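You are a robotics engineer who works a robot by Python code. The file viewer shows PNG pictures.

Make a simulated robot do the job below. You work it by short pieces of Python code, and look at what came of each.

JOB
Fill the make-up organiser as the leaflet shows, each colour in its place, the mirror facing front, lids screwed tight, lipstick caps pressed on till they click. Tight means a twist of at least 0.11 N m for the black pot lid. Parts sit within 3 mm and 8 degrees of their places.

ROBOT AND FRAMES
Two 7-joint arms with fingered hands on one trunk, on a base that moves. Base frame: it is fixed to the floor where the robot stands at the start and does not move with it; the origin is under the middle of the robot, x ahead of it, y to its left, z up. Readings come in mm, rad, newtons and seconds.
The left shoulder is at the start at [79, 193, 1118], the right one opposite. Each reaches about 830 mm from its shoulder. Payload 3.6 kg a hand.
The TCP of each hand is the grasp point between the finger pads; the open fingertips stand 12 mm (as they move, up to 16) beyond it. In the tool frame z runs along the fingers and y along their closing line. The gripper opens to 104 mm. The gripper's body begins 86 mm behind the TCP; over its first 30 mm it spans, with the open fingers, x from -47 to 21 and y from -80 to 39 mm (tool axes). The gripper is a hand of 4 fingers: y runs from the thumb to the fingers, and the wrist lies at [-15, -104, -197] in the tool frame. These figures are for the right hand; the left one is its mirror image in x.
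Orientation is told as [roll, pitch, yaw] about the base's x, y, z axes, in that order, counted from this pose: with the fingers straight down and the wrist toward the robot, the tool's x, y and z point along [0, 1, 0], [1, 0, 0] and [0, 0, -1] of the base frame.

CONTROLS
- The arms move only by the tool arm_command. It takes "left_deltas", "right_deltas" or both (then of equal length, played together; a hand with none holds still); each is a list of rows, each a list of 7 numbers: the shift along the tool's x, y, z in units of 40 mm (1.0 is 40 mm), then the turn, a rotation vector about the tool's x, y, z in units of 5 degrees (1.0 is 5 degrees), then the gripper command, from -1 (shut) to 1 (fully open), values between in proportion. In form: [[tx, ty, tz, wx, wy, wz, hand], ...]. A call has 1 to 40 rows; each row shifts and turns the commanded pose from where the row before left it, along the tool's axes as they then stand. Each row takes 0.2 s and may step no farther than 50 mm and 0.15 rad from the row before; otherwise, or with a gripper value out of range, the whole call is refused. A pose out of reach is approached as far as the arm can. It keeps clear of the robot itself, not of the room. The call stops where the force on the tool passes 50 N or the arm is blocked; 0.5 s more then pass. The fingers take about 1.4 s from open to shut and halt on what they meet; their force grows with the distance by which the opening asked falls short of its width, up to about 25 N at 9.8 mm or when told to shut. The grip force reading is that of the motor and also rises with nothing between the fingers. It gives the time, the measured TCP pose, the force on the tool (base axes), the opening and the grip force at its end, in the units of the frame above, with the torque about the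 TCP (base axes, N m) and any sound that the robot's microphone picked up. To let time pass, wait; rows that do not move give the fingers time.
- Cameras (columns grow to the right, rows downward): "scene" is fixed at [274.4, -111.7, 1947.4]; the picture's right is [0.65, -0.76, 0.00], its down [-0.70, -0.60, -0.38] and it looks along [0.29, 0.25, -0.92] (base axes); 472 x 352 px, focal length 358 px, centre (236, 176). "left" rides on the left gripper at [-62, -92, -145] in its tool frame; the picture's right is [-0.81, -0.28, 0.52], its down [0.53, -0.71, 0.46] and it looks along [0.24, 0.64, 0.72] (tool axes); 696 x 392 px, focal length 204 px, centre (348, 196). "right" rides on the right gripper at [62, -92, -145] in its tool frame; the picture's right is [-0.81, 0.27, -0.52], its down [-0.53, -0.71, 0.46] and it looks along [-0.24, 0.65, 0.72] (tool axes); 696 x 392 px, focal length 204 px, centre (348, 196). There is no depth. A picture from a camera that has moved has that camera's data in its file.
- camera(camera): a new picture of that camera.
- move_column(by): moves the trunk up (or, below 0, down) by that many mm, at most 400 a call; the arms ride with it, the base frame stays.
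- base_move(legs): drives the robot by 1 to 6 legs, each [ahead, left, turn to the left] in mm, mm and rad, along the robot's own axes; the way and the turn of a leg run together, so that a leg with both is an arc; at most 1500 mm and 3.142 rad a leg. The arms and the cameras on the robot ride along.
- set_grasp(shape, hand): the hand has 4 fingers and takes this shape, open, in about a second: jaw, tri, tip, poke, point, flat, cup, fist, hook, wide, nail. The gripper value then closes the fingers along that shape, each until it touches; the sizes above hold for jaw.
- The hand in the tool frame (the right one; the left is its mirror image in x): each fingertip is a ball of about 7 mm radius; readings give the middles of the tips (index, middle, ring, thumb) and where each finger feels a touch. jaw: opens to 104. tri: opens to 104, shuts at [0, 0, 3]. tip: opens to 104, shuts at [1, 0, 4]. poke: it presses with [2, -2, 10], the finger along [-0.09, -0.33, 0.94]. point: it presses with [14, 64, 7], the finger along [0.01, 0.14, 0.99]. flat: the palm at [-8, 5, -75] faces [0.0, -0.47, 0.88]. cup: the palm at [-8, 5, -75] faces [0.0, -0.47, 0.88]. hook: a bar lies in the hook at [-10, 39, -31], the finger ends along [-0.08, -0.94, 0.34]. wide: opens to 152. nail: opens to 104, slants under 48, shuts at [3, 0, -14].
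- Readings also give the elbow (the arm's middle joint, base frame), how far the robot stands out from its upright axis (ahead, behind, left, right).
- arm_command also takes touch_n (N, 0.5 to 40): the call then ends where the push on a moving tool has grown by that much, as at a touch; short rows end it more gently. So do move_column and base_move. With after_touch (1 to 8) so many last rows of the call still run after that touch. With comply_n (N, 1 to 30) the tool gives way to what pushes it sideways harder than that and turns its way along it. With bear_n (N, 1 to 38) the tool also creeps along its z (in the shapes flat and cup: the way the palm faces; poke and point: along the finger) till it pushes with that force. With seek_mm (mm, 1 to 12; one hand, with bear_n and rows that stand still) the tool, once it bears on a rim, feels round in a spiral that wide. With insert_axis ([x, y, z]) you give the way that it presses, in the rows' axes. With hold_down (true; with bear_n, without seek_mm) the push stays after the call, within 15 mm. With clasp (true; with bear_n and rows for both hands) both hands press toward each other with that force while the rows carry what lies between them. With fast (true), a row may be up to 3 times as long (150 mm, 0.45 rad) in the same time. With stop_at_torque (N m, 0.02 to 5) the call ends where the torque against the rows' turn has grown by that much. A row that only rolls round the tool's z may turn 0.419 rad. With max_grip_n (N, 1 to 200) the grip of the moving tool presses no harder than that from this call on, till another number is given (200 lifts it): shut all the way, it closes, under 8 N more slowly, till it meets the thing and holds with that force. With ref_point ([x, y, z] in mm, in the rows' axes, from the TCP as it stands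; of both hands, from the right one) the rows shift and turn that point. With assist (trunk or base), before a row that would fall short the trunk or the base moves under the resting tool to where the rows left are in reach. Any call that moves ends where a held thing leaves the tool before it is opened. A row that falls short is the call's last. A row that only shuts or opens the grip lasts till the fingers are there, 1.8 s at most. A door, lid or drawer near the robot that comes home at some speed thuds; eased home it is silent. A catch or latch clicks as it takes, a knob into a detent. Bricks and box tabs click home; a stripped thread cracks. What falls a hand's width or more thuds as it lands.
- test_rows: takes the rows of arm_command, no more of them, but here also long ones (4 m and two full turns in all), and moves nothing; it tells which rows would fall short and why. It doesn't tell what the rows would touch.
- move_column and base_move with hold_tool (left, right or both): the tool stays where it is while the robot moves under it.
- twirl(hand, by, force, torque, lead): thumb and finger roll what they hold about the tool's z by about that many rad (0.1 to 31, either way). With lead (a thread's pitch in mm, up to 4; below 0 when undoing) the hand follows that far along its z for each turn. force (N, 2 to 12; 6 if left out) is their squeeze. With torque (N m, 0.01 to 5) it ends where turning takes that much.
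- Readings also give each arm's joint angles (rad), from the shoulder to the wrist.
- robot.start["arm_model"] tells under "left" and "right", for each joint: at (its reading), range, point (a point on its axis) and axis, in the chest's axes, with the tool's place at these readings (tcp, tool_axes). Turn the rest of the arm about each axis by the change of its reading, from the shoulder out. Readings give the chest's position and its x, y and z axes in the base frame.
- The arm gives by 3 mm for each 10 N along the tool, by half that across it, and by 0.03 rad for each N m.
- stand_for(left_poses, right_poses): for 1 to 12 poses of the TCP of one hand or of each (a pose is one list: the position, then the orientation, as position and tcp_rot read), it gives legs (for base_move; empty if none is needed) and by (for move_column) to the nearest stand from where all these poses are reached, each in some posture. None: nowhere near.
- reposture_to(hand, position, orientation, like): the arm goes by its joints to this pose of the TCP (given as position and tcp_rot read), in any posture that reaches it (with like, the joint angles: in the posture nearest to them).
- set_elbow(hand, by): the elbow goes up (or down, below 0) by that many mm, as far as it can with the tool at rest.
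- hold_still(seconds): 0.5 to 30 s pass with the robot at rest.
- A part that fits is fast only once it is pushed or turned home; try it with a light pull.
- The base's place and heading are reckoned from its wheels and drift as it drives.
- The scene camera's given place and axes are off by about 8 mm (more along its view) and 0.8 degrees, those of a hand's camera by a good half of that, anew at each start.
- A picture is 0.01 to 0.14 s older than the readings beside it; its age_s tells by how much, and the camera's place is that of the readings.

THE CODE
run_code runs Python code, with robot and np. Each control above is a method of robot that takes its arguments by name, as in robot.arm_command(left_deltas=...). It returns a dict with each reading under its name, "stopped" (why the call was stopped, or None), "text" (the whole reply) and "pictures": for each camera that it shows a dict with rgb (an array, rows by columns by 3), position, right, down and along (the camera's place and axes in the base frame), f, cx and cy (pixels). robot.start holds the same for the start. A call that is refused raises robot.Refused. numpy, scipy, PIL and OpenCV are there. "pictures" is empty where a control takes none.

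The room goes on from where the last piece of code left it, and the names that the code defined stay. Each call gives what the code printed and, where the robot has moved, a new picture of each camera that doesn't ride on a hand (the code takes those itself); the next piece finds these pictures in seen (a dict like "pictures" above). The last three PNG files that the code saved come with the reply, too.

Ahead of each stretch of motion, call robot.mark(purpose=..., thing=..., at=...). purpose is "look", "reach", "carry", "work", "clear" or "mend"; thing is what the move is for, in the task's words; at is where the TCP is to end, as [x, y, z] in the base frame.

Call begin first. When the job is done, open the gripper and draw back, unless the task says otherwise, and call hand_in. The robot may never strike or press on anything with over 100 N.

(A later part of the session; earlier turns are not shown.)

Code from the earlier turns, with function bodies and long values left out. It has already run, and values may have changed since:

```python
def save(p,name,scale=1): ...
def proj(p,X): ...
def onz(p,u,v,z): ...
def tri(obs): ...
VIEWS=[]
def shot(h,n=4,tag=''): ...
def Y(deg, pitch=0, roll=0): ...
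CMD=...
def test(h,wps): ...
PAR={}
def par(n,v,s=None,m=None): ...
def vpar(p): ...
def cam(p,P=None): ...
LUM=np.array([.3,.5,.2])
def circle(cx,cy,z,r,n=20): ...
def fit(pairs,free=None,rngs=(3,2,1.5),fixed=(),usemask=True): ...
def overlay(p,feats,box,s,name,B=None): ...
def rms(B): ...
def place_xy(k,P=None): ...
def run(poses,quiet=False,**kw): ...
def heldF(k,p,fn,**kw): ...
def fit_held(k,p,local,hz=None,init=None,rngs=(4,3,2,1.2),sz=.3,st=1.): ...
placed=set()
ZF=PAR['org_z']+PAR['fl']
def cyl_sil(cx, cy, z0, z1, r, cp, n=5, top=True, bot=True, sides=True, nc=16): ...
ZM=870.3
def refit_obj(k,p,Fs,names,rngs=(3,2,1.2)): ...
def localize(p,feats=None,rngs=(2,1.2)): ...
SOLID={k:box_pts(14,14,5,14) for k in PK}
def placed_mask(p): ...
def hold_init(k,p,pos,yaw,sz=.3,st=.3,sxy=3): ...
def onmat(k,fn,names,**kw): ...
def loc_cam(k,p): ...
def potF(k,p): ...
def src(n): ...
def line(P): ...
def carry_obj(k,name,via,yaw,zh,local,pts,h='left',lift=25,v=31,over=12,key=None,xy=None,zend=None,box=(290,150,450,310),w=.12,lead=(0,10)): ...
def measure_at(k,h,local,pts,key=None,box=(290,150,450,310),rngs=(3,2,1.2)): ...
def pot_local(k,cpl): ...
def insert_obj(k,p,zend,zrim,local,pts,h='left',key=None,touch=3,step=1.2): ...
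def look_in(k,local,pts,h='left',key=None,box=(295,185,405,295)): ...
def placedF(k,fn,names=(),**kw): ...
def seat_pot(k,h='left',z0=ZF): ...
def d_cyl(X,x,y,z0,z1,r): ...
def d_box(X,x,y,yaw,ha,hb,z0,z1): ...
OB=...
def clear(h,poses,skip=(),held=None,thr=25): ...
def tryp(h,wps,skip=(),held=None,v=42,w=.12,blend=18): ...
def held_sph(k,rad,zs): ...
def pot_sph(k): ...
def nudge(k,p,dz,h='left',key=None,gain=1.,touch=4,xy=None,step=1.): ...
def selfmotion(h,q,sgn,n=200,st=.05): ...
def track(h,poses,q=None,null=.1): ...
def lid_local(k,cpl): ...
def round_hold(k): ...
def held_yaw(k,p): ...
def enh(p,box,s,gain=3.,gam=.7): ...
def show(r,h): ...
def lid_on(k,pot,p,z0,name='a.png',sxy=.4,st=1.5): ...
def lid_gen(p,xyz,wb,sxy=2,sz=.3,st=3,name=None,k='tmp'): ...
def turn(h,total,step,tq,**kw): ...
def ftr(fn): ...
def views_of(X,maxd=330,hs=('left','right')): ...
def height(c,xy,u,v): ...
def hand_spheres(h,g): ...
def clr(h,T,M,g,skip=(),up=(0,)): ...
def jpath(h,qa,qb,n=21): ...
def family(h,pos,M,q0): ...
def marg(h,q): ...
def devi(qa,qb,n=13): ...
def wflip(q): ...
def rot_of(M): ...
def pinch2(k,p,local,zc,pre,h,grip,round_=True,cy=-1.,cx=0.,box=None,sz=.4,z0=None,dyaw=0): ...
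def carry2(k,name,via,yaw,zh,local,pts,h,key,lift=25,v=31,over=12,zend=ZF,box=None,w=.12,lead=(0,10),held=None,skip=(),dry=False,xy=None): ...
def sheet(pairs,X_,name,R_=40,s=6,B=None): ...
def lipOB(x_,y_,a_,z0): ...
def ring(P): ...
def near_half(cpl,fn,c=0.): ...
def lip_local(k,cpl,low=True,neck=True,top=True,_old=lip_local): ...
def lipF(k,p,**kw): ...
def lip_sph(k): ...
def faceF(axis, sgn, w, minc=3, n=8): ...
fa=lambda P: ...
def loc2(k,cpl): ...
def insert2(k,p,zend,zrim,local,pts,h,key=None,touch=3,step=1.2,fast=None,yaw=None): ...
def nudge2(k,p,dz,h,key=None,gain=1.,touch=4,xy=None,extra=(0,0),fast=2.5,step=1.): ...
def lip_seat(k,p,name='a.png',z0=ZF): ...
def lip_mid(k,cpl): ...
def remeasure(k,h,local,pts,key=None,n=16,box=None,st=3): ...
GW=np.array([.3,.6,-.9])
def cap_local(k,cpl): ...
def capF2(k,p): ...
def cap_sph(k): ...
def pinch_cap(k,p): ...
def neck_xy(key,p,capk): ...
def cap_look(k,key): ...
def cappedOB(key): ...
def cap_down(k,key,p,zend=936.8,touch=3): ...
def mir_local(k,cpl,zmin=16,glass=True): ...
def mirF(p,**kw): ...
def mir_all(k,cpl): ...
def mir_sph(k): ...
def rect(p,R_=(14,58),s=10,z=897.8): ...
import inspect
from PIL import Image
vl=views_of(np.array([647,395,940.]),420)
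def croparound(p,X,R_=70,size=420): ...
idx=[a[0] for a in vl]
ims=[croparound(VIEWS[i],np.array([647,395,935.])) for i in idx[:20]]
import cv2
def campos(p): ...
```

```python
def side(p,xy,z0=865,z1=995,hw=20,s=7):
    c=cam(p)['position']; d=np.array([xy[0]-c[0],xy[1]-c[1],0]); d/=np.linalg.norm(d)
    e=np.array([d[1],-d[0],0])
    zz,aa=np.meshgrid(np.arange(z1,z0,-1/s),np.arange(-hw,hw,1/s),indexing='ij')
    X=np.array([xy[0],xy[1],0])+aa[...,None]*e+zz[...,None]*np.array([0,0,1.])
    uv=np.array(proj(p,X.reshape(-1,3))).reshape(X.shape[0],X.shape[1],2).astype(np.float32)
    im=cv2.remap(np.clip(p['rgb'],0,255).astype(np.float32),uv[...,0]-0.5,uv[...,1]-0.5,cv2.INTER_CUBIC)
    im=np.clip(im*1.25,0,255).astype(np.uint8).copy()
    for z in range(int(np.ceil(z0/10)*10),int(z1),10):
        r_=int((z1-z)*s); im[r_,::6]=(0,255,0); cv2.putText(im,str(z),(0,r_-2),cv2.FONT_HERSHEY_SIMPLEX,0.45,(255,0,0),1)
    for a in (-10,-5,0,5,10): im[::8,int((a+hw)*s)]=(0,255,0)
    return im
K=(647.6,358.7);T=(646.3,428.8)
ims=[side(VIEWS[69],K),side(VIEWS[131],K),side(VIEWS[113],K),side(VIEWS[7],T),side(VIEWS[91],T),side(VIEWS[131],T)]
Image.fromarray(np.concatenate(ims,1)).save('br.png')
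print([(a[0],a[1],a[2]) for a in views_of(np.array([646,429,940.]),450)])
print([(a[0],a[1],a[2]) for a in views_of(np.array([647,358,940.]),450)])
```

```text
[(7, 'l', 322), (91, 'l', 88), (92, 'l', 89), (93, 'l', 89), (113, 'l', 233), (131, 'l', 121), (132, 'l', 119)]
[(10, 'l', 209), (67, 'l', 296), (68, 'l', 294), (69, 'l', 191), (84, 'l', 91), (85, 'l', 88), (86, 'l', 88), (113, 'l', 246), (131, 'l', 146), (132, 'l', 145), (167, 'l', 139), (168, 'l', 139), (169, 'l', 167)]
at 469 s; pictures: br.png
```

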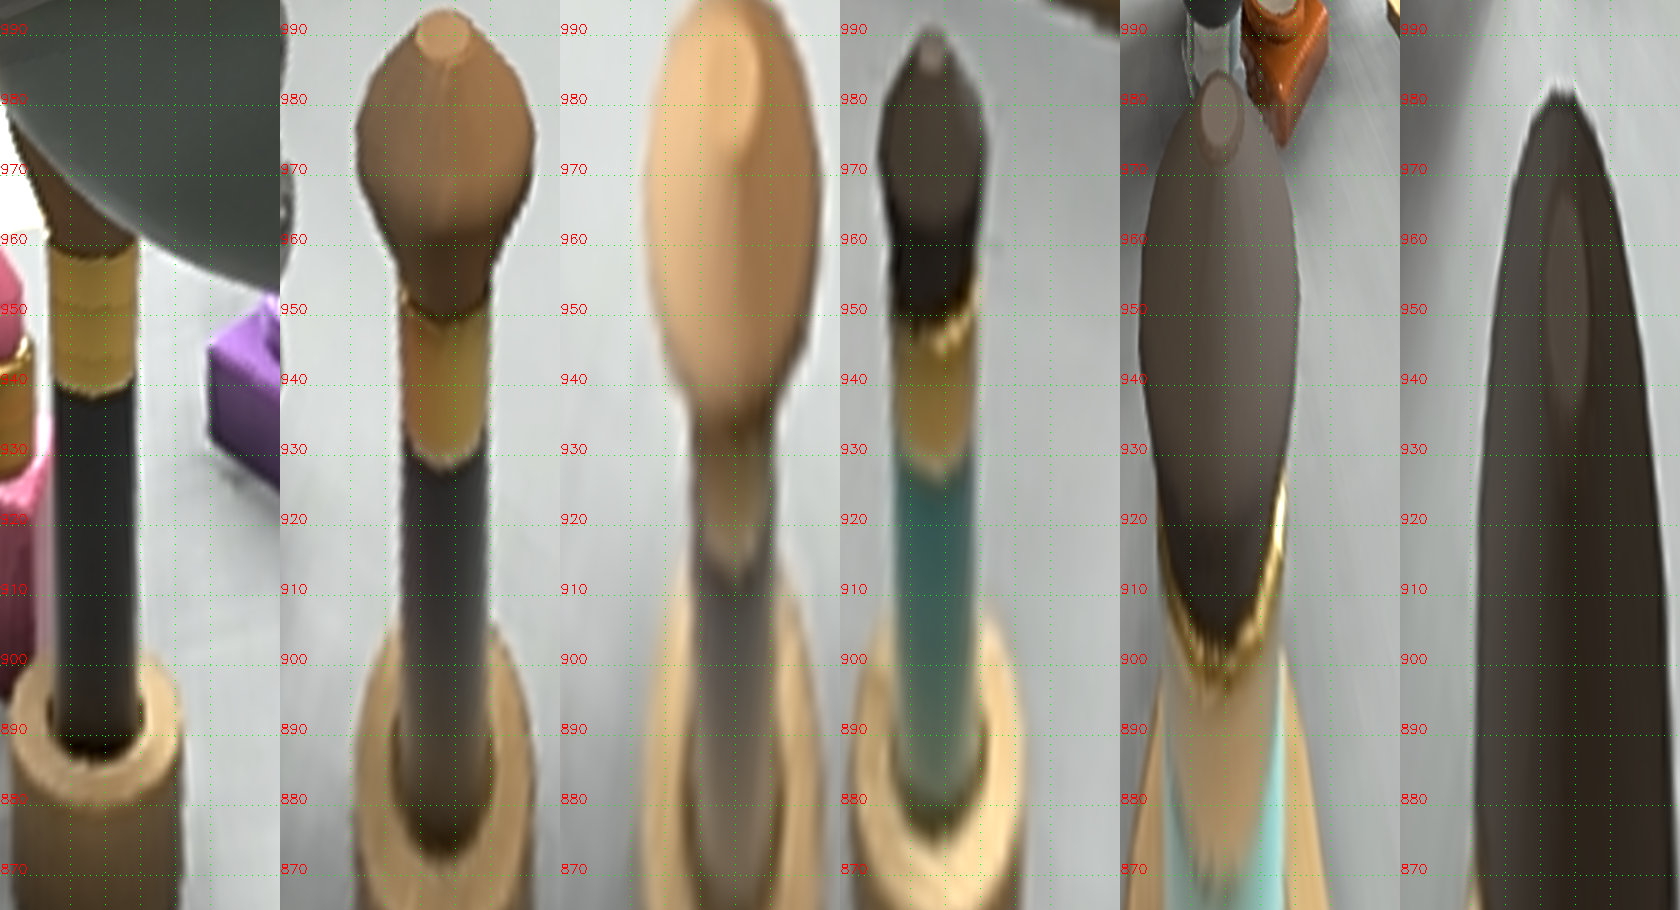

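```python
def top(p,xy,z,hw=16,s=12):
    yy,xx=np.meshgrid(np.arange(-hw,hw,1/s),np.arange(-hw,hw,1/s))
    X=np.stack([xy[0]+xx,xy[1]+yy,np.full_like(xx,z)],-1)
    uv=np.array(proj(p,X.reshape(-1,3))).reshape(X.shape[0],X.shape[1],2).astype(np.float32)
    im=cv2.remap(np.clip(p['rgb'],0,255).astype(np.float32),uv[...,0]-0.5,uv[...,1]-0.5,cv2.INTER_CUBIC)
    im=np.clip(im,0,255).astype(np.uint8).copy()
    c=int(hw*s)
    for r_ in (6,8,10):
        for a in np.linspace(0,2*np.pi,40): im[int(c+r_*s*np.cos(a)),int(c+r_*s*np.sin(a))]=(0,255,0)
    im[c-1:c+1,c-1:c+1]=(255,0,0)
    return im
rows=[]
for k_ in ('brT','brK'):
    xy=place_xy(k_); vl=sorted(views_of(np.array([*xy,910.]),260),key=lambda a:a[2])
    print(k_,xy,[(a[0],a[2],a[3]) for a in vl][:14])
    sel=[]
    for a in vl:
        if all(abs(a[0]-b)>2 for b in sel): sel.append(a[0])
    ims=[top(VIEWS[i],xy,910.6) for i in sel[:8]]
    for im,i in zip(ims,sel): cv2.putText(im,str(i),(5,25),cv2.FONT_HERSHEY_SIMPLEX,0.9,(255,255,0),2)
    while len(ims)<8: ims.append(np.zeros_like(ims[0]))
    rows+= [np.concatenate(ims[:4],1),np.concatenate(ims[4:],1)]
Image.fromarray(np.concatenate(rows,0)).save('tube.png')
print({k:round(v,2) for k,v in PAR.items() if 'br' in k and 'brown' not in k})
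```

```text
brT [ 550.77 -186.13] [(30, 131, (466, 307)), (31, 131, (465, 307)), (59, 136, (568, 252)), (58, 137, (565, 253)), (29, 139, (475, 305)), (52, 142, (419, 221)), (53, 142, (419, 220)), (50, 145, (420, 218)), (57, 147, (561, 253)), (19, 148, (147, 219)), (18, 149, (147, 219)), (48, 149, (422, 222)), (65, 149, (489, 178)), (64, 151, (488, 180))]
brK [ 555.32 -311.23] [(124, 151, (247, 253)), (125, 152, (246, 251)), (19, 158, (345, 307)), (18, 159, (344, 307)), (74, 161, (461, 154)), (75, 161, (461, 153)), (73, 169, (462, 165)), (16, 170, (340, 303)), (30, 187, (381, 154)), (31, 187, (381, 155)), (29, 193, (386, 159)), (59, 193, (422, 120)), (58, 194, (422, 121)), (57, 202, (425, 127))]
{}
at 469 s; pictures: tube.png
```

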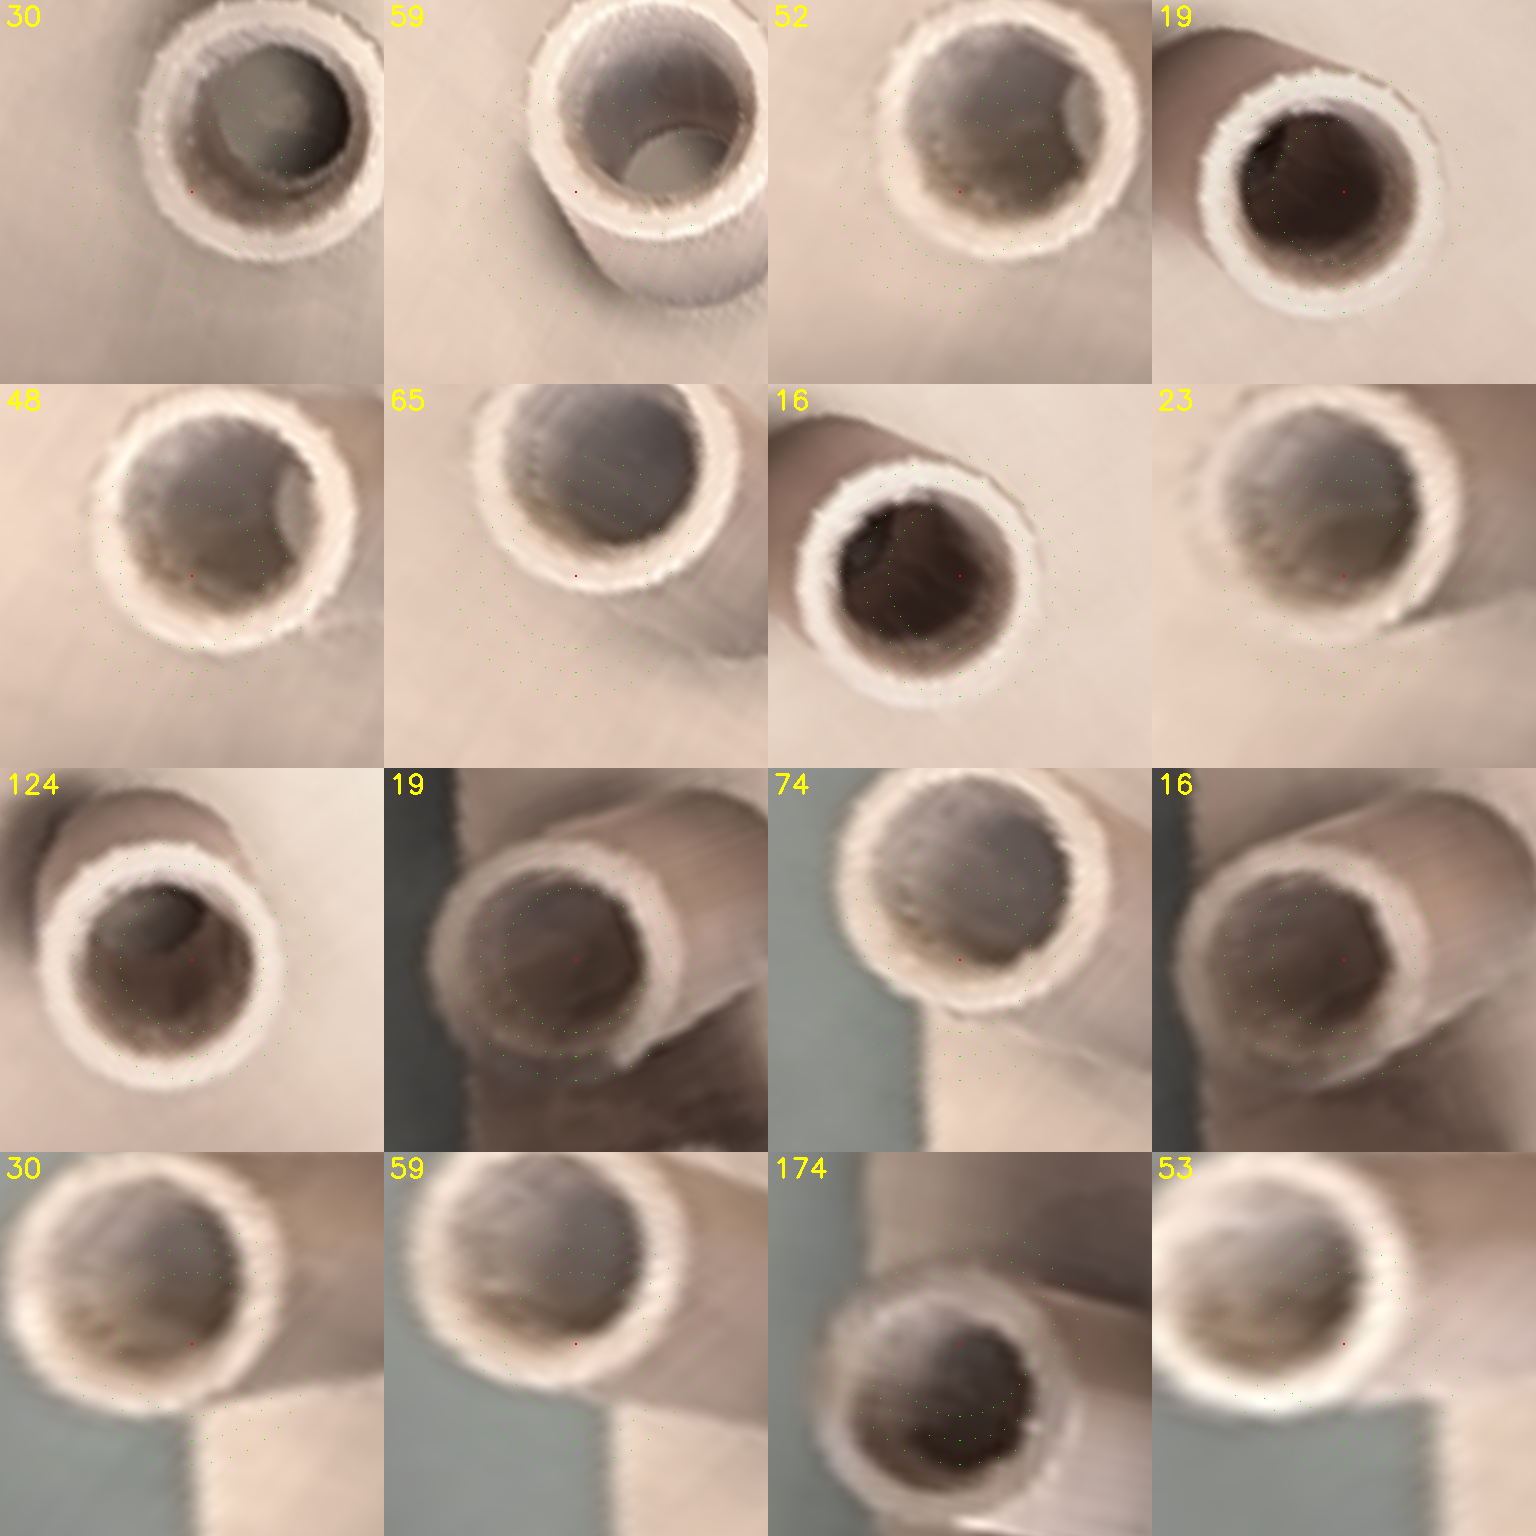

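```python
def top(p,xy,z,hw=16,s=12):
    yy,xx=np.meshgrid(np.arange(-hw,hw,1/s),np.arange(-hw,hw,1/s))
    X=np.stack([xy[0]+xx,xy[1]+yy,np.full_like(xx,z)],-1)
    uv=np.array(proj(cam(p),X.reshape(-1,3))).reshape(X.shape[0],X.shape[1],2).astype(np.float32)
    im=cv2.remap(np.clip(p['rgb'],0,255).astype(np.float32),uv[...,0]-0.5,uv[...,1]-0.5,cv2.INTER_CUBIC)
    im=np.clip(im,0,255).astype(np.uint8).copy()
    c=int(hw*s)
    for r_ in (6,8,10):
        for a in np.linspace(0,2*np.pi,60): im[int(c+r_*s*np.cos(a)),int(c+r_*s*np.sin(a))]=(0,255,0)
    im[c-2:c+2,c-2:c+2]=(255,0,0)
    return im
def side(p,xy,z0=865,z1=995,hw=20,s=7):
    c=cam(p)['position']; d=np.array([xy[0]-c[0],xy[1]-c[1],0]); d/=np.linalg.norm(d)
    e=np.array([d[1],-d[0],0])
    zz,aa=np.meshgrid(np.arange(z1,z0,-1/s),np.arange(-hw,hw,1/s),indexing='ij')
    X=np.array([xy[0],xy[1],0])+aa[...,None]*e+zz[...,None]*np.array([0,0,1.])
    uv=np.array(proj(cam(p),X.reshape(-1,3))).reshape(X.shape[0],X.shape[1],2).astype(np.float32)
    im=cv2.remap(np.clip(p['rgb'],0,255).astype(np.float32),uv[...,0]-0.5,uv[...,1]-0.5,cv2.INTER_CUBIC)
    im=np.clip(im*1.25,0,255).astype(np.uint8).copy()
    for z in range(int(np.ceil(z0/10)*10),int(z1),10):
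        r_=int((z1-z)*s); im[r_,::6]=(0,255,0); cv2.putText(im,str(z),(0,r_-2),cv2.FONT_HERSHEY_SIMPLEX,0.45,(255,0,0),1)
    for a in (-10,-5,0,5,10): im[::8,int((a+hw)*s)]=(0,255,0)
    return im
rows=[]
for k_,sel in (('brT',[30,59,52,19]),('brK',[124,19,74,174])):
    xy=place_xy(k_)
    ims=[top(VIEWS[i],xy,910.6) for i in sel]
    for im,i in zip(ims,sel): cv2.putText(im,str(i),(5,25),cv2.FONT_HERSHEY_SIMPLEX,0.9,(255,255,0),2)
    rows+= [np.concatenate(ims[:4],1)]
Image.fromarray(np.concatenate(rows,0)).save('tube.png')
ims=[side(VIEWS[69],K),side(VIEWS[131],K),side(VIEWS[10],K),side(VIEWS[7],T),side(VIEWS[91],T),side(VIEWS[67],K)]
Image.fromarray(np.concatenate(ims,1)).save('br.png')
print([k for k in PAR.keys() if not k[0].isdigit() and not k.startswith('v')][:400])
```

```text
['left_t0', 'left_r0', 'left_t1', 'left_r1', 'left_t2', 'left_r2', 'right_t0', 'right_r0', 'right_t1', 'right_r1', 'right_t2', 'right_r2', 'zmat', 'pan_h', 'pan_s1', 'pan_s2', 'brown_x', 'brown_y', 'brown_a', 'teal_x', 'teal_y', 'teal_a', 'gold_x', 'gold_y', 'gold_a', 'pink_x', 'pink_y', 'pink_a', 'green_x', 'green_y', 'green_a', 'blue_x', 'blue_y', 'blue_a', 'white_x', 'white_y', 'white_a', 'purple_x', 'purple_y', 'purple_a', 'org_x', 'org_y', 'org_a', 'org_z', 'org_ha', 'org_hb', 'pk_a', 'pk_da', 'pk_b', 'pk_db', 'pk_r', 'pk_h', 'pt_a', 'pt_b', 'pt_db', 'pt_r', 'pt_h', 'ls_a', 'ls_b', 'ls_db', 'ls_r', 'ls_h', 'tb_a', 'tb_b0', 'tb_b1', 'tb_r', 'tb_h', 'sl_a', 'sl_b', 'sl_ra', 'sl_rb', 'sl_h', 'brown_hx', 'brown_hy', 'brown_hz', 'brown_ha', 'brown_hrx', 'brown_hry', 'pink_hx', 'pink_hy', 'pink_hz', 'pink_ha', 'pink_hrx', 'pink_hry', 'fl', 'pk_ro', 'pk_ri', 'pk_ht', 'pt_ro', 'pt_ri', 'pt_ht', 'ls_ro', 'ls_ri', 'ls_ht', 'pink_px', 'pink_py', 'pink_pa', 'pink_pz', 'pink_prx', 'pink_pry', 'brown_px',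 'brown_py', 'brown_pa', 'brown_pz', 'brown_prx', 'brown_pry', 'cap_r', 'cap_h', 'lid_r', 'lid_h', 'capA_x', 'capA_y', 'capB_x', 'capB_y', 'capC_x', 'capC_y', 'lid1_x', 'lid1_y', 'lid2_x', 'lid2_y', 'gold_hx', 'gold_hy', 'gold_hz', 'gold_ha', 'gold_hrx', 'gold_hry', 'gold_px', 'gold_py', 'gold_pa', 'gold_pz', 'gold_prx', 'gold_pry', 'teal_hx', 'teal_hy', 'teal_hz', 'teal_ha', 'teal_hrx', 'teal_hry', 'tl_x', 'tl_y', 'tl_a', 'ts_x', 'ts_y', 'ts_a', 'teal_px', 'teal_py', 'teal_pa', 'teal_pz', 'teal_prx', 'teal_pry', 'white_hx', 'white_hy', 'white_hz', 'white_ha', 'white_hrx', 'white_hry', 'white_px', 'white_py', 'white_pa', 'white_pz', 'white_prx', 'white_pry', 'blue_hx', 'blue_hy', 'blue_hz', 'blue_ha', 'blue_hrx', 'blue_hry', 'blue_px', 'blue_py', 'blue_pa', 'blue_pz', 'blue_prx', 'blue_pry', 'purple_hx', 'purple_hy', 'purple_hz', 'purple_ha', 'purple_hrx', 'purple_hry', 'purple_px', 'purple_py', 'purple_pa', 'purple_pz', 'purple_prx', 'purple_pry', 'green_hx', 'green_hy', 'green_hz', 'green_ha', 'green_hrx', 'green_hry', 'green_px', 'green_py', 'green_pa', 'green_pz', 'green_prx', 'green_pry', 'pot_s', 'pot_h', 'crm_r', 'crm_h', 'nk_r', 'ppot_x', 'ppot_y', 'ppot_a', 'opot_x', 'opot_y', 'opot_a', 'ppot_hx', 'ppot_hy', 'ppot_hz', 'ppot_ha', 'ppot_hrx', 'ppot_hry', 'ppot_px', 'ppot_py', 'ppot_pz', 'ppot_pa', 'ppot_prx', 'ppot_pry', 'opot_hx', 'opot_hy', 'opot_hz', 'opot_ha', 'opot_hrx', 'opot_hry', 'opot_px', 'opot_py', 'opot_pz', 'opot_pa', 'opot_prx', 'opot_pry', 'lid1_a', 'lid2_a', 'lid1_hx', 'lid1_hy', 'lid1_hz', 'lid1_ha', 'lid1_hrx', 'lid1_hry', 'lid1_px', 'lid1_py', 'lid1_pz', 'lid1_pa', 'lid1_prx', 'lid1_pry', 'tmp_px', 'tmp_py', 'tmp_pz', 'tmp_pa', 'tmp_prx', 'tmp_pry', 'lpink_x', 'lpink_y', 'lpink_a', 'lid2_hx', 'lid2_hy', 'lid2_hz', 'lid2_ha', 'lid2_hrx', 'lid2_hry',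 'lp_s', 'lp_h', 'ln_r', 'ln_h', 'lb_r', 'lbrown_x', 'lbrown_y', 'lbrown_a', 'lbrown_hx', 'lbrown_hy', 'lbrown_hz', 'lbrown_ha', 'lbrown_hrx', 'lbrown_hry', 'lr_r', 'lr_h', 'lb_h', 'lbrown_px', 'lbrown_py', 'lbrown_pz', 'lbrown_pa', 'lbrown_prx', 'lbrown_pry', 'lpink_hx', 'lpink_hy', 'lpink_hz', 'lpink_ha', 'lpink_hrx', 'lpink_hry', 'lpink_px', 'lpink_py', 'lpink_pz', 'lpink_pa', 'lpink_prx', 'lpink_pry', 'lred_x', 'lred_y', 'lred_a', 'lred_hx', 'lred_hy', 'lred_hz', 'lred_ha', 'lred_hrx', 'lred_hry', 'lred_px', 'lred_py', 'lred_pz', 'lred_pa', 'lred_prx', 'lred_pry', 'capA_a', 'capB_a', 'capC_a', 'capC_hx', 'capC_hy', 'capC_hz', 'capC_ha', 'capC_hrx', 'capC_hry', 'capB_hx', 'capB_hy', 'capB_hz', 'capB_ha', 'capB_hrx', 'capB_hry', 'capA_hx', 'capA_hy', 'capA_hz', 'capA_ha', 'capA_hrx', 'capA_hry', 'mr_t', 'mr_w', 'mr_h', 'mg_w', 'mg_0', 'mg_1', 'mirror_px', 'mirror_py', 'mirror_pz', 'mirror_pa', 'mirror_prx', 'mirror_pry', 'mirror_hx', 'mirror_hy', 'mirror_hz', 'mirror_ha', 'mirror_hrx', 'mirror_hry']
at 469 s; pictures: tube.png, br.png
```

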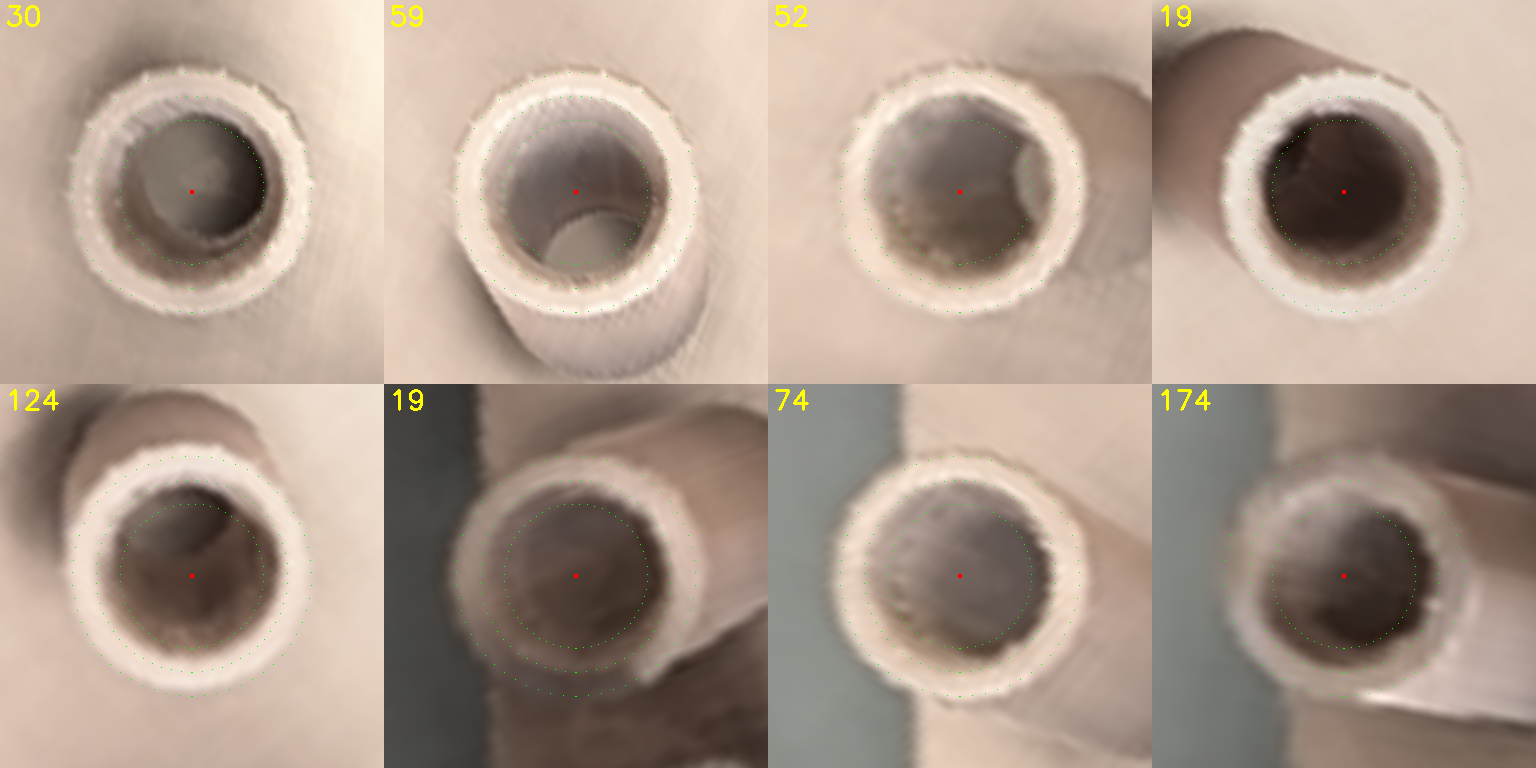

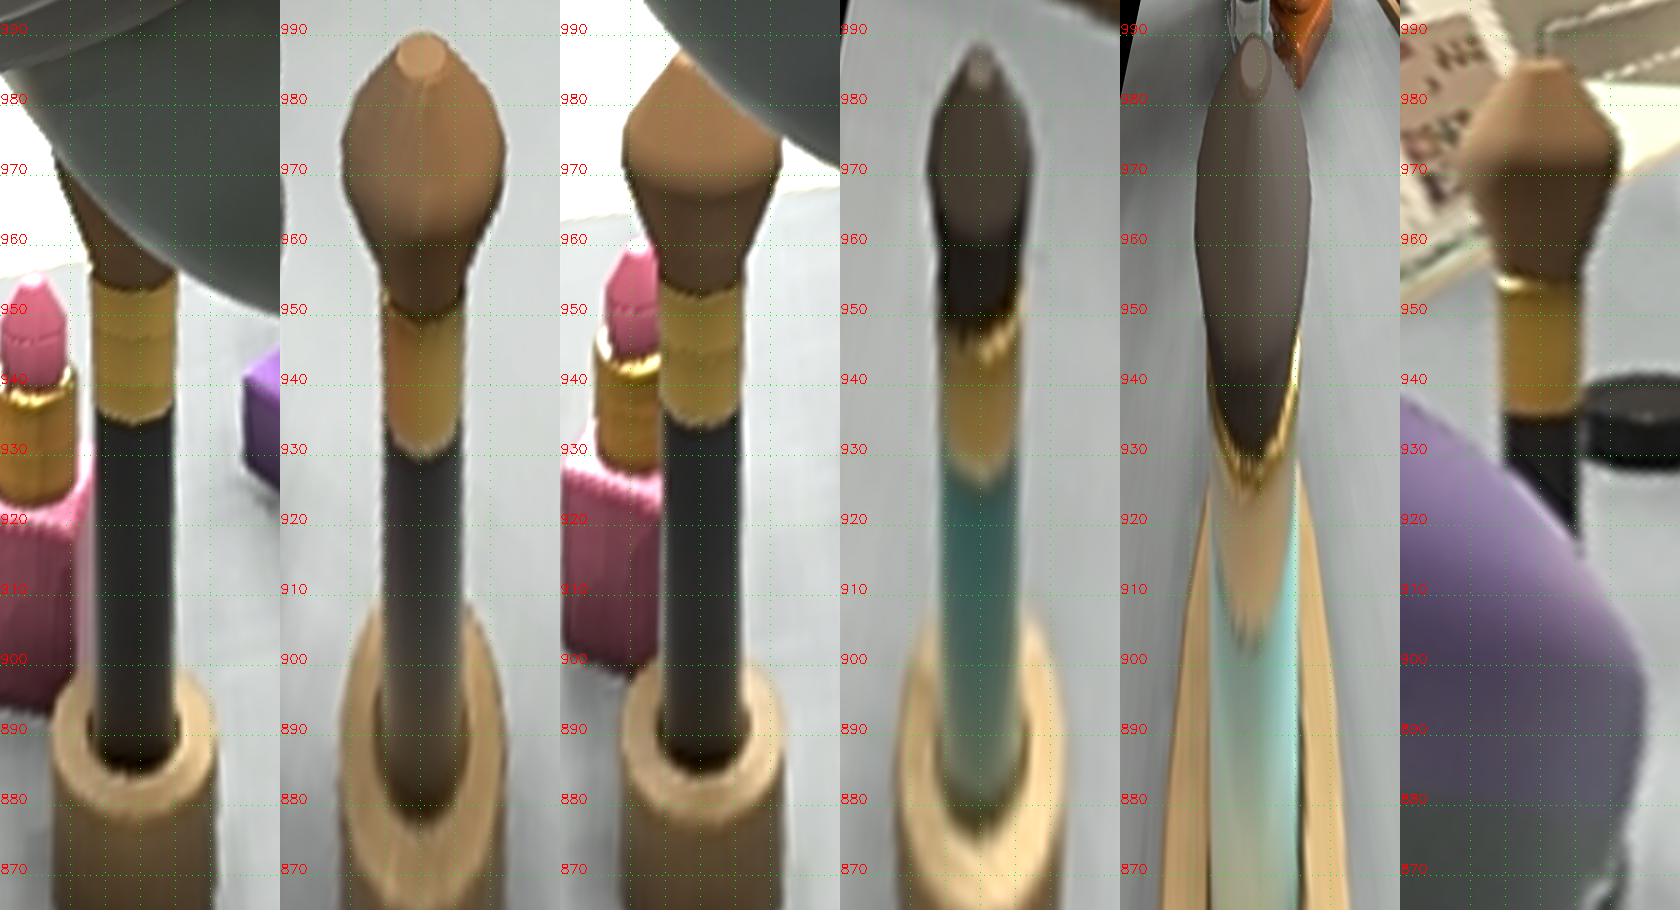

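```python
import io, contextlib
par('br_r',5.7,.6);par('br_f0',66.5,3);par('br_f1',85.5,3);par('br_fr',6.0,.5);par('br_hz',101.5,3);par('br_tz',115.5,2)
par('brK_hr',11.5,1);par('brT_hr',7.5,1);par('brK_tr',3.2,.8);par('brT_tr',2.1,.8);par('cup_r',11.7,.8);par('cup_h',20,2)
par('brK_x',647.6,2);par('brK_y',358.7,2);par('brK_a',0,.01);par('brT_x',646.3,2);par('brT_y',428.8,2);par('brT_a',0,.01)
def arc(z,r,cp,lo,hi,n=8):
    a0=np.arctan2(cp[1],cp[0]);a=a0+np.linspace(lo,hi,n);O=np.stack([np.cos(a),np.sin(a),0*a],1)
    return np.array([0,0,z])+r*O,np.stack([-np.sin(a),np.cos(a),0*a],1),O
def brF(k,p,handle=True,head=True,cup=True):
    cp=loc_cam(k,p);Fs=[]
    if handle:
        Fs.append(onmat(k,lambda P:cyl_sil(0,0,32,P['br_f0'],P['br_r'],cp,n=7,top=False,bot=False),['br_r'],w=LUM,minc=5))
        Fs.append(onmat(k,lambda P:arc(P['br_f0'],P['br_fr'],cp,-1.,1.,7),['br_f0','br_fr'],w=GW,minc=5))
    if head:
        Fs.append(onmat(k,lambda P:circle(0,0,P['br_tz'],P[k+'_tr'],10),['br_tz',k+'_tr'],w=LUM,minc=3))
        for s_ in(-1,1): Fs.append(onmat(k,lambda P,s_=s_:arc(P['br_hz'],P[k+'_hr'],cp,s_*1.35,s_*1.8,4),['br_hz',k+'_hr'],w=GW if k=='brK' else LUM,minc=4))
    if cup:
        for s_ in(-1,1): Fs.append(onmat(k,lambda P,s_=s_:arc(P['cup_h'],P['cup_r'],cp,s_*1.5,s_*2.3,5),['cup_h','cup_r'],w=GW,minc=4))
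        Fs.append(onmat(k,lambda P:arc(0,P['cup_r'],cp,-1.1,1.1,7),['cup_r'],w=GW,minc=4))
    return Fs
print(LUM,GW)
```

```text
[0.3 0.5 0.2] [ 0.3  0.6 -0.9]
at 469 s; pictures: none, as the robot has not moved
```

```python
prs=[]
spec={('brK',10):dict(head=False),('brK',69):dict(head=False),('brK',131):{},('brK',113):dict(handle=False),('brT',7):{},('brT',131):dict(handle=False),('brT',113):dict(handle=False),('brT',91):dict(handle=False)}
FF={}
for (k_,i),kw in spec.items():
    vpar(VIEWS[i]); FF[k_,i]=brF(k_,VIEWS[i],**kw); prs+=[(VIEWS[i],F) for F in FF[k_,i]]
names=['br_r','br_f0','br_fr','br_hz','br_tz','brK_hr','brT_hr','brK_tr','brT_tr','cup_r','cup_h','brK_x','brK_y','brT_x','brT_y']
B,sd=fit(prs,free=names,rngs=(2.5,2,1.2),usemask=False)
print({n:(round(PAR[n],2),round(sd[n],2)) for n in names})
ims=[]
for (k_,i),Fs in FF.items():
    p_=VIEWS[i]; uv=proj(cam(p_),np.array([[PAR[k_+'_x'],PAR[k_+'_y'],z] for z in(870,986)])); c_=uv.mean(0); hw=max(np.abs(uv[0]-uv[1]).max()/2+22,30)
    box=(c_[0]-hw,c_[1]-hw,c_[0]+hw,c_[1]+hw)
    ims.append(np.array(overlay(p_,Fs,box,420/(2*hw),None,B).resize((420,420))))
Image.fromarray(np.concatenate([np.concatenate(ims[i:i+4],1) for i in range(0,8,4)],0)).save('br.png')
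```

```text
{'br_r': (np.float64(7.13), np.float64(0.05)), 'br_f0': (np.float64(68.74), np.float64(0.19)), 'br_fr': (np.float64(5.44), np.float64(0.14)), 'br_hz': (np.float64(104.47), np.float64(0.42)), 'br_tz': (np.float64(116.53), np.float64(0.07)), 'brK_hr': (np.float64(11.3), np.float64(0.08)), 'brT_hr': (np.float64(7.55), np.float64(0.05)), 'brK_tr': (np.float64(3.42), np.float64(0.07)), 'brT_tr': (np.float64(1.81), np.float64(0.02)), 'cup_r': (np.float64(11.56), np.float64(0.04)), 'cup_h': (np.float64(21.68), np.float64(0.2)), 'brK_x': (np.float64(647.37), np.float64(0.03)), 'brK_y': (np.float64(358.63), np.float64(0.05)), 'brT_x': (np.float64(645.35), np.float64(0.02)), 'brT_y': (np.float64(428.6), np.float64(0.03))}
at 469 s; pictures: br.png
```

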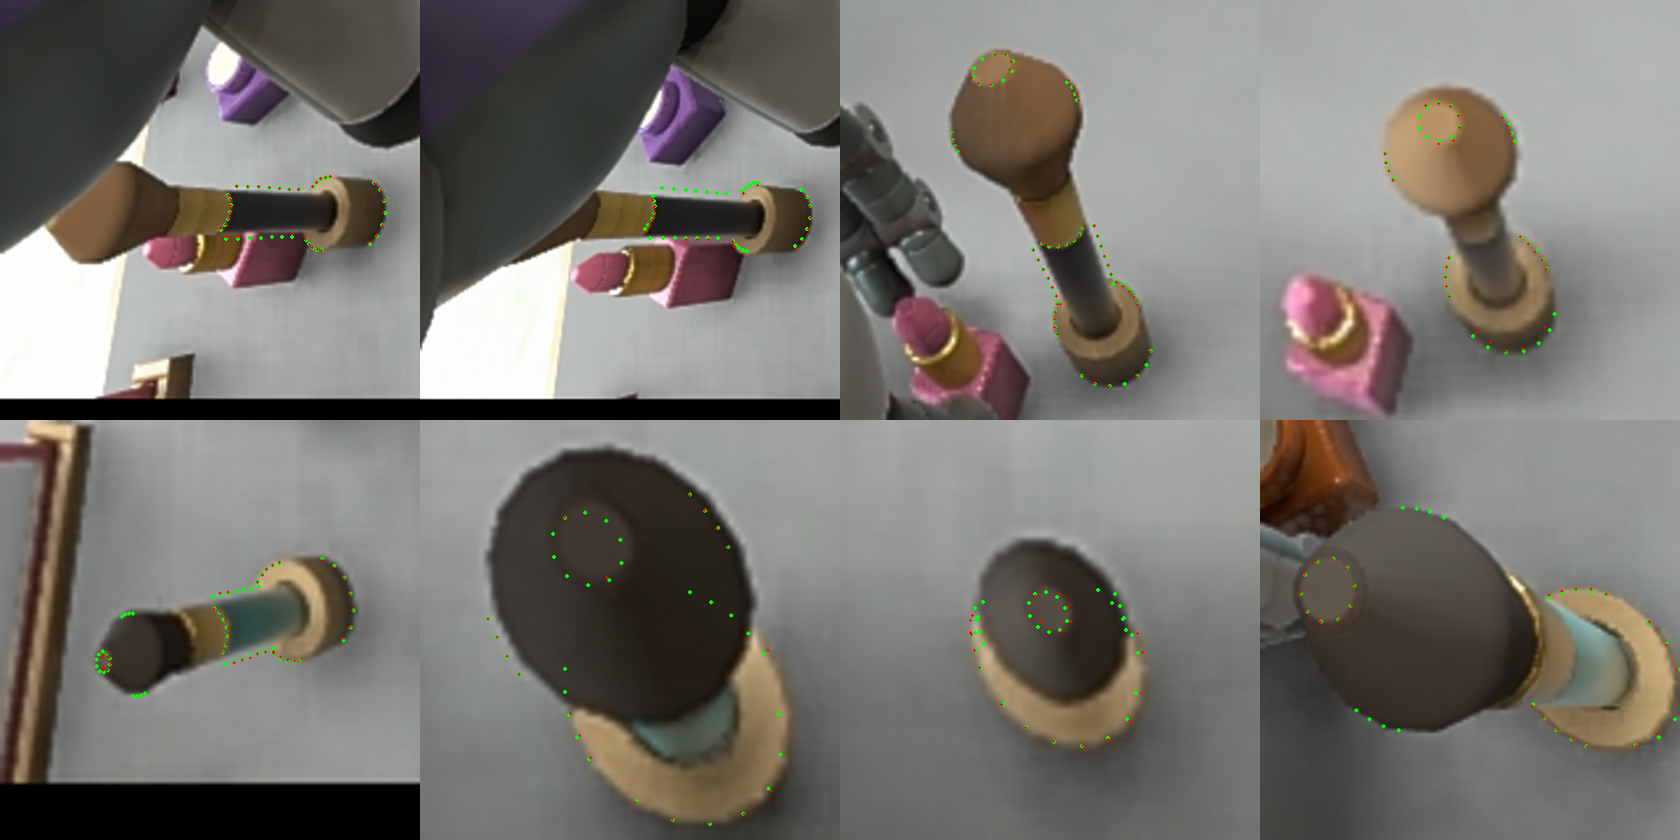

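```python
WB={'brK':-LUM,'brT':np.array([-1.,0,0])}
def brF(k,p,handle=True,head=True,cup=True):
    cp=loc_cam(k,p);Fs=[]
    if handle:
        Fs.append(onmat(k,lambda P:cyl_sil(0,0,36,P['br_f0'],P['br_r'],cp,n=7,top=False,bot=False),['br_r'],w=WB[k],minc=5))
        Fs.append(onmat(k,lambda P:arc(P['br_f0'],P['br_fr'],cp,-1.,1.,7),['br_f0','br_fr'],w=-GW,minc=5))
    if head:
        for s_ in(-1,1): Fs.append(onmat(k,lambda P,s_=s_:arc(P['br_hz'],P[k+'_hr'],cp,s_*1.35,s_*1.8,4),['br_hz',k+'_hr'],w=GW if k=='brK' else -LUM,minc=4))
    if cup:
        if head and not handle and k=='brT': pass
        else:
            for s_ in(-1,1): Fs.append(onmat(k,lambda P,s_=s_:arc(P['cup_h'],P['cup_r'],cp,s_*1.5,s_*2.2,5),['cup_h','cup_r'],w=GW,minc=4))
        Fs.append(onmat(k,lambda P:arc(0,P['cup_r'],cp,-1.1,1.1,7),['cup_r'],w=GW,minc=4))
    return Fs
PAR['br_r']=5.7;PAR['br_fr']=6;PAR['br_f0']=67;PAR['br_hz']=102
prs=[]
for (k_,i),kw in spec.items():
    FF[k_,i]=brF(k_,VIEWS[i],**kw); prs+=[(VIEWS[i],F) for F in FF[k_,i]]
names=['br_r','br_f0','br_hz','brK_hr','brT_hr','cup_r','cup_h','brK_x','brK_y','brT_x','brT_y']
B,sd=fit(prs,free=names,rngs=(2.5,2,1.2),usemask=False)
print({n:(round(float(PAR[n]),2),round(float(sd[n]),2)) for n in names})
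def brushOB(k,xy,z0):
    hr=PAR[k+'_hr']
    return lambda X:np.minimum(np.minimum(d_cyl(X,*xy,z0,z0+116.5,6.1),d_cyl(X,*xy,z0+97,z0+108,hr)),d_cyl(X,*xy,z0+90,z0+113,(hr+6)/2))
for k_,c_ in (('brK','cupK'),('brT','cupT')):
    xy=(PAR[k_+'_x'],PAR[k_+'_y']); OB[k_]=brushOB(k_,xy,ZM); OB[c_]=(lambda xy:lambda X:d_cyl(X,*xy,ZM,892,12))(xy)
OB['mirror']=lambda X:d_box(X,*place_xy('mirror'),2.08,4.5,49.5,ZM,970)
for k_ in ('brK','brT'):
    T_=np.array([PAR[k_+'_x'],PAR[k_+'_y'],ZM+64+3.4])
    for yw in (-30,-60,-75,-90,-110,-130,-150):
        print(k_,yw,clr('left',T_,Y(yw),36,up=(0,20,40,60,80)),clr('left',T_,Y(yw),36,skip=(k_,),up=(0,20,40,60,80)),clr('left',T_,Y(yw),12,skip=(k_,),up=(0,20,40)))
for k_ in ('brK','brT'):
    T_=np.array([*place_xy(k_),ZF+64+3.4])
    for yw in (-60,-75,-90,-110,-130,-150):
        print('place',k_,yw,clr('left',T_,Y(yw),36,up=(0,20,40,60,80)))
```

```text
{'br_r': (5.61, 0.04), 'br_f0': (62.64, 0.47), 'br_hz': (104.59, 0.25), 'brK_hr': (11.31, 0.07), 'brT_hr': (7.51, 0.04), 'cup_r': (11.52, 0.04), 'cup_h': (21.53, 0.23), 'brK_x': (647.35, 0.04), 'brK_y': (358.55, 0.05), 'brT_x': (645.33, 0.03), 'brT_y': (428.59, 0.05)}
brK -30 (5.7, 'brK', 'thumb') (34.3, 'brT', 'curl') (34.3, 'cupK', 'index')
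brK -60 (5.7, 'brK', 'thumb') (22.8, 'brT', 'thumb') (26.0, 'brT', 'thumb')
brK -75 (5.7, 'brK', 'thumb') (14.9, 'brT', 'thumb') (19.6, 'brT', 'thumb')
brK -90 (5.7, 'brK', 'thumb') (10.2, 'brT', 'thumb') (15.6, 'brT', 'thumb')
brK -110 (5.7, 'brK', 'thumb') (11.4, 'brT', 'thumb') (16.0, 'brT', 'thumb')
brK -130 (5.7, 'brK', 'thumb') (20.1, 'brT', 'thumb') (22.3, 'brT', 'thumb')
brK -150 (5.7, 'brK', 'thumb') (32.4, 'brT', 'thumb') (32.2, 'brT', 'thumb')
brT -30 (9.5, 'brT', 'thumb') (27.3, 'brK', 'index') (27.3, 'brK', 'index')
brT -60 (8.8, 'brK', 'index') (8.8, 'brK', 'index') (8.8, 'brK', 'index')
brT -75 (5.6, 'brK', 'index') (5.6, 'brK', 'index') (5.6, 'brK', 'index')
brT -90 (5.4, 'brK', 'middle') (5.4, 'brK', 'middle') (5.4, 'brK', 'middle')
brT -110 (6.3, 'brK', 'middle') (6.3, 'brK', 'middle') (6.3, 'brK', 'middle')
brT -130 (2.0, 'brK', 'curl') (2.0, 'brK', 'curl') (2.0, 'brK', 'curl')
brT -150 (9.5, 'brT', 'thumb') (10.5, 'brK', 'curl') (10.5, 'brK', 'curl')
place brK -60 (19.5, 'mirror', 'thumb')
place brK -75 (26.8, 'mirror', 'thumb')
place brK -90 (32.9, 's_brK', 'index')
place brK -110 (32.9, 's_brK', 'index')
place brK -130 (27.1, 'mirror', 'index')
place brK -150 (15.0, 'mirror', 'index')
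place brT -60 (18.9, 'lred', 'thumb')
place brT -75 (19.3, 'lred', 'thumb')
place brT -90 (22.7, 'lred', 'thumb')
place brT -110 (13.3, 'mirror', 'index')
place brT -130 (4.3, 'mirror', 'index')
place brT -150 (0.0, 'mirror', 'index')
at 469 s; pictures: none, as the robot has not moved
```

```python
ZC=60
c=CMD['left'][0].copy();Mc=CMD['left'][1]
def brush_tg(k,M): return np.array([PAR[k+'_x'],PAR[k+'_y'],ZM+ZC])-M@np.array([0,0,3.4])
for yw in (-115,-125,-135):
    M=Y(yw);tg=brush_tg('brK',M)
    wps=[(c+[0,0,1],Mc,30),(c+[0,0,42],Mc,36),(np.array([560,-130,1040.]),Y(-165),42),(tg+[-5,-70,100],M,42),(tg+[0,0,80],M,42),(tg+[0,0,25],M,42),(tg,M,30)]
    P_=tryp('left',wps,skip=())
    pk=np.array([*place_xy('brK'),ZF+ZC+3.4+30])
    test('left',wps+[(tg+[0,0,50],M,0),(np.array([620,0,1050.]),M,0),(pk+[10,20,30],Y(-115),0),(pk,Y(-115),0),(pk-[0,0,32],Y(-115),0),(np.array([503,-250,1000.]),Y(-178),0)])
```

```text
clearance {'mirror': (4.1, 'thumb', 0), 'brK': (6.1, 'thumb', 18), 'brT': (13.7, 'thumb', 19)}
20 every row is in reach
left fingertips at the last pose, as now bent (base frame): [[639.0, 357.0, 926.0], [653.0, 349.0, 927.0], [671.0, 351.0, 997.0], [652.0, 369.0, 928.0]]
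left every row is in reach
left fingertips at the last pose, as now bent (base frame): [[500.0, -244.0, 993.0], [500.0, -260.0, 994.0], [510.0, -276.0, 1064.0], [517.0, -250.0, 995.0]]
clearance {'mirror': (4.1, 'thumb', 0), 'brK': (6.1, 'thumb', 18), 'brT': (17.6, 'thumb', 19)}
20 every row is in reach
left fingertips at the last pose, as now bent (base frame): [[639.0, 358.0, 926.0], [651.0, 348.0, 927.0], [670.0, 347.0, 997.0], [654.0, 368.0, 928.0]]
left every row is in reach
left fingertips at the last pose, as now bent (base frame): [[500.0, -244.0, 993.0], [500.0, -260.0, 994.0], [510.0, -276.0, 1064.0], [518.0, -250.0, 995.0]]
clearance {'mirror': (4.1, 'thumb', 0), 'brK': (6.1, 'thumb', 18), 'brT': (22.7, 'thumb', 19)}
20 every row is in reach
left fingertips at the last pose, as now bent (base frame): [[639.0, 360.0, 926.0], [649.0, 348.0, 927.0], [668.0, 344.0, 997.0], [656.0, 367.0, 928.0]]
left every row is in reach
left fingertips at the last pose, as now bent (base frame): [[500.0, -244.0, 993.0], [500.0, -260.0, 994.0], [510.0, -276.0, 1064.0], [518.0, -251.0, 995.0]]
at 469 s; pictures: scene
```

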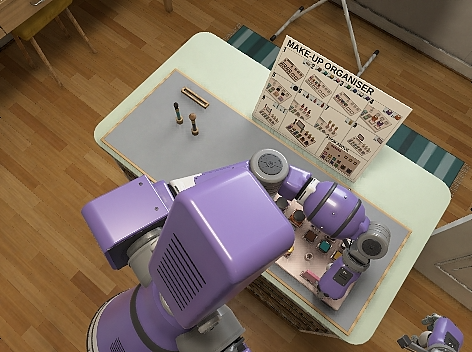

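```python
c=CMD['left'][0].copy();Mc=CMD['left'][1]
robot.mark(purpose='clear',thing='mirror',at=list(c+[0,0,45]))
r=run({'left':[(c,Mc,30),(c+[0,0,8],Mc,32),(c+[0,0,26],Mc,36),(c+[0,0,45],Mc,40)]})
placed.add('mirror')
pM=shot('left',6);vpar(pM)
try:
    pM['xmask']=placed_mask(pM)
except Exception as e: print(e)
B=localize(pM);rms(B)
save(pM,'full.png',2)
Image.fromarray(np.array(rect(pM,R_=(20,62),s=9)).astype(np.uint8)).save('rect.png')
```

```text
t 472.2 stopped None
 left pos [ 500.5 -248.7 1004.7] err [ 3.63 -1.38 -0.29] rot_err [-0.16  0.    0.58] yaw -175.3 F [0.0, -0.1, 0.5] Tq [-0.02, 0.01, 0.0] w 40.2 gf 0.0 q [ 1.85 -0.09 -1.48  1.21  2.1  -1.59 -1.47] elbow [ 576.   28. 1187.]
  | left joints allow a turn about the tool's z of: [0.873, -3.84]
{176: (76, 0.24)}
at 472 s; pictures: scene, full.png, rect.png
```

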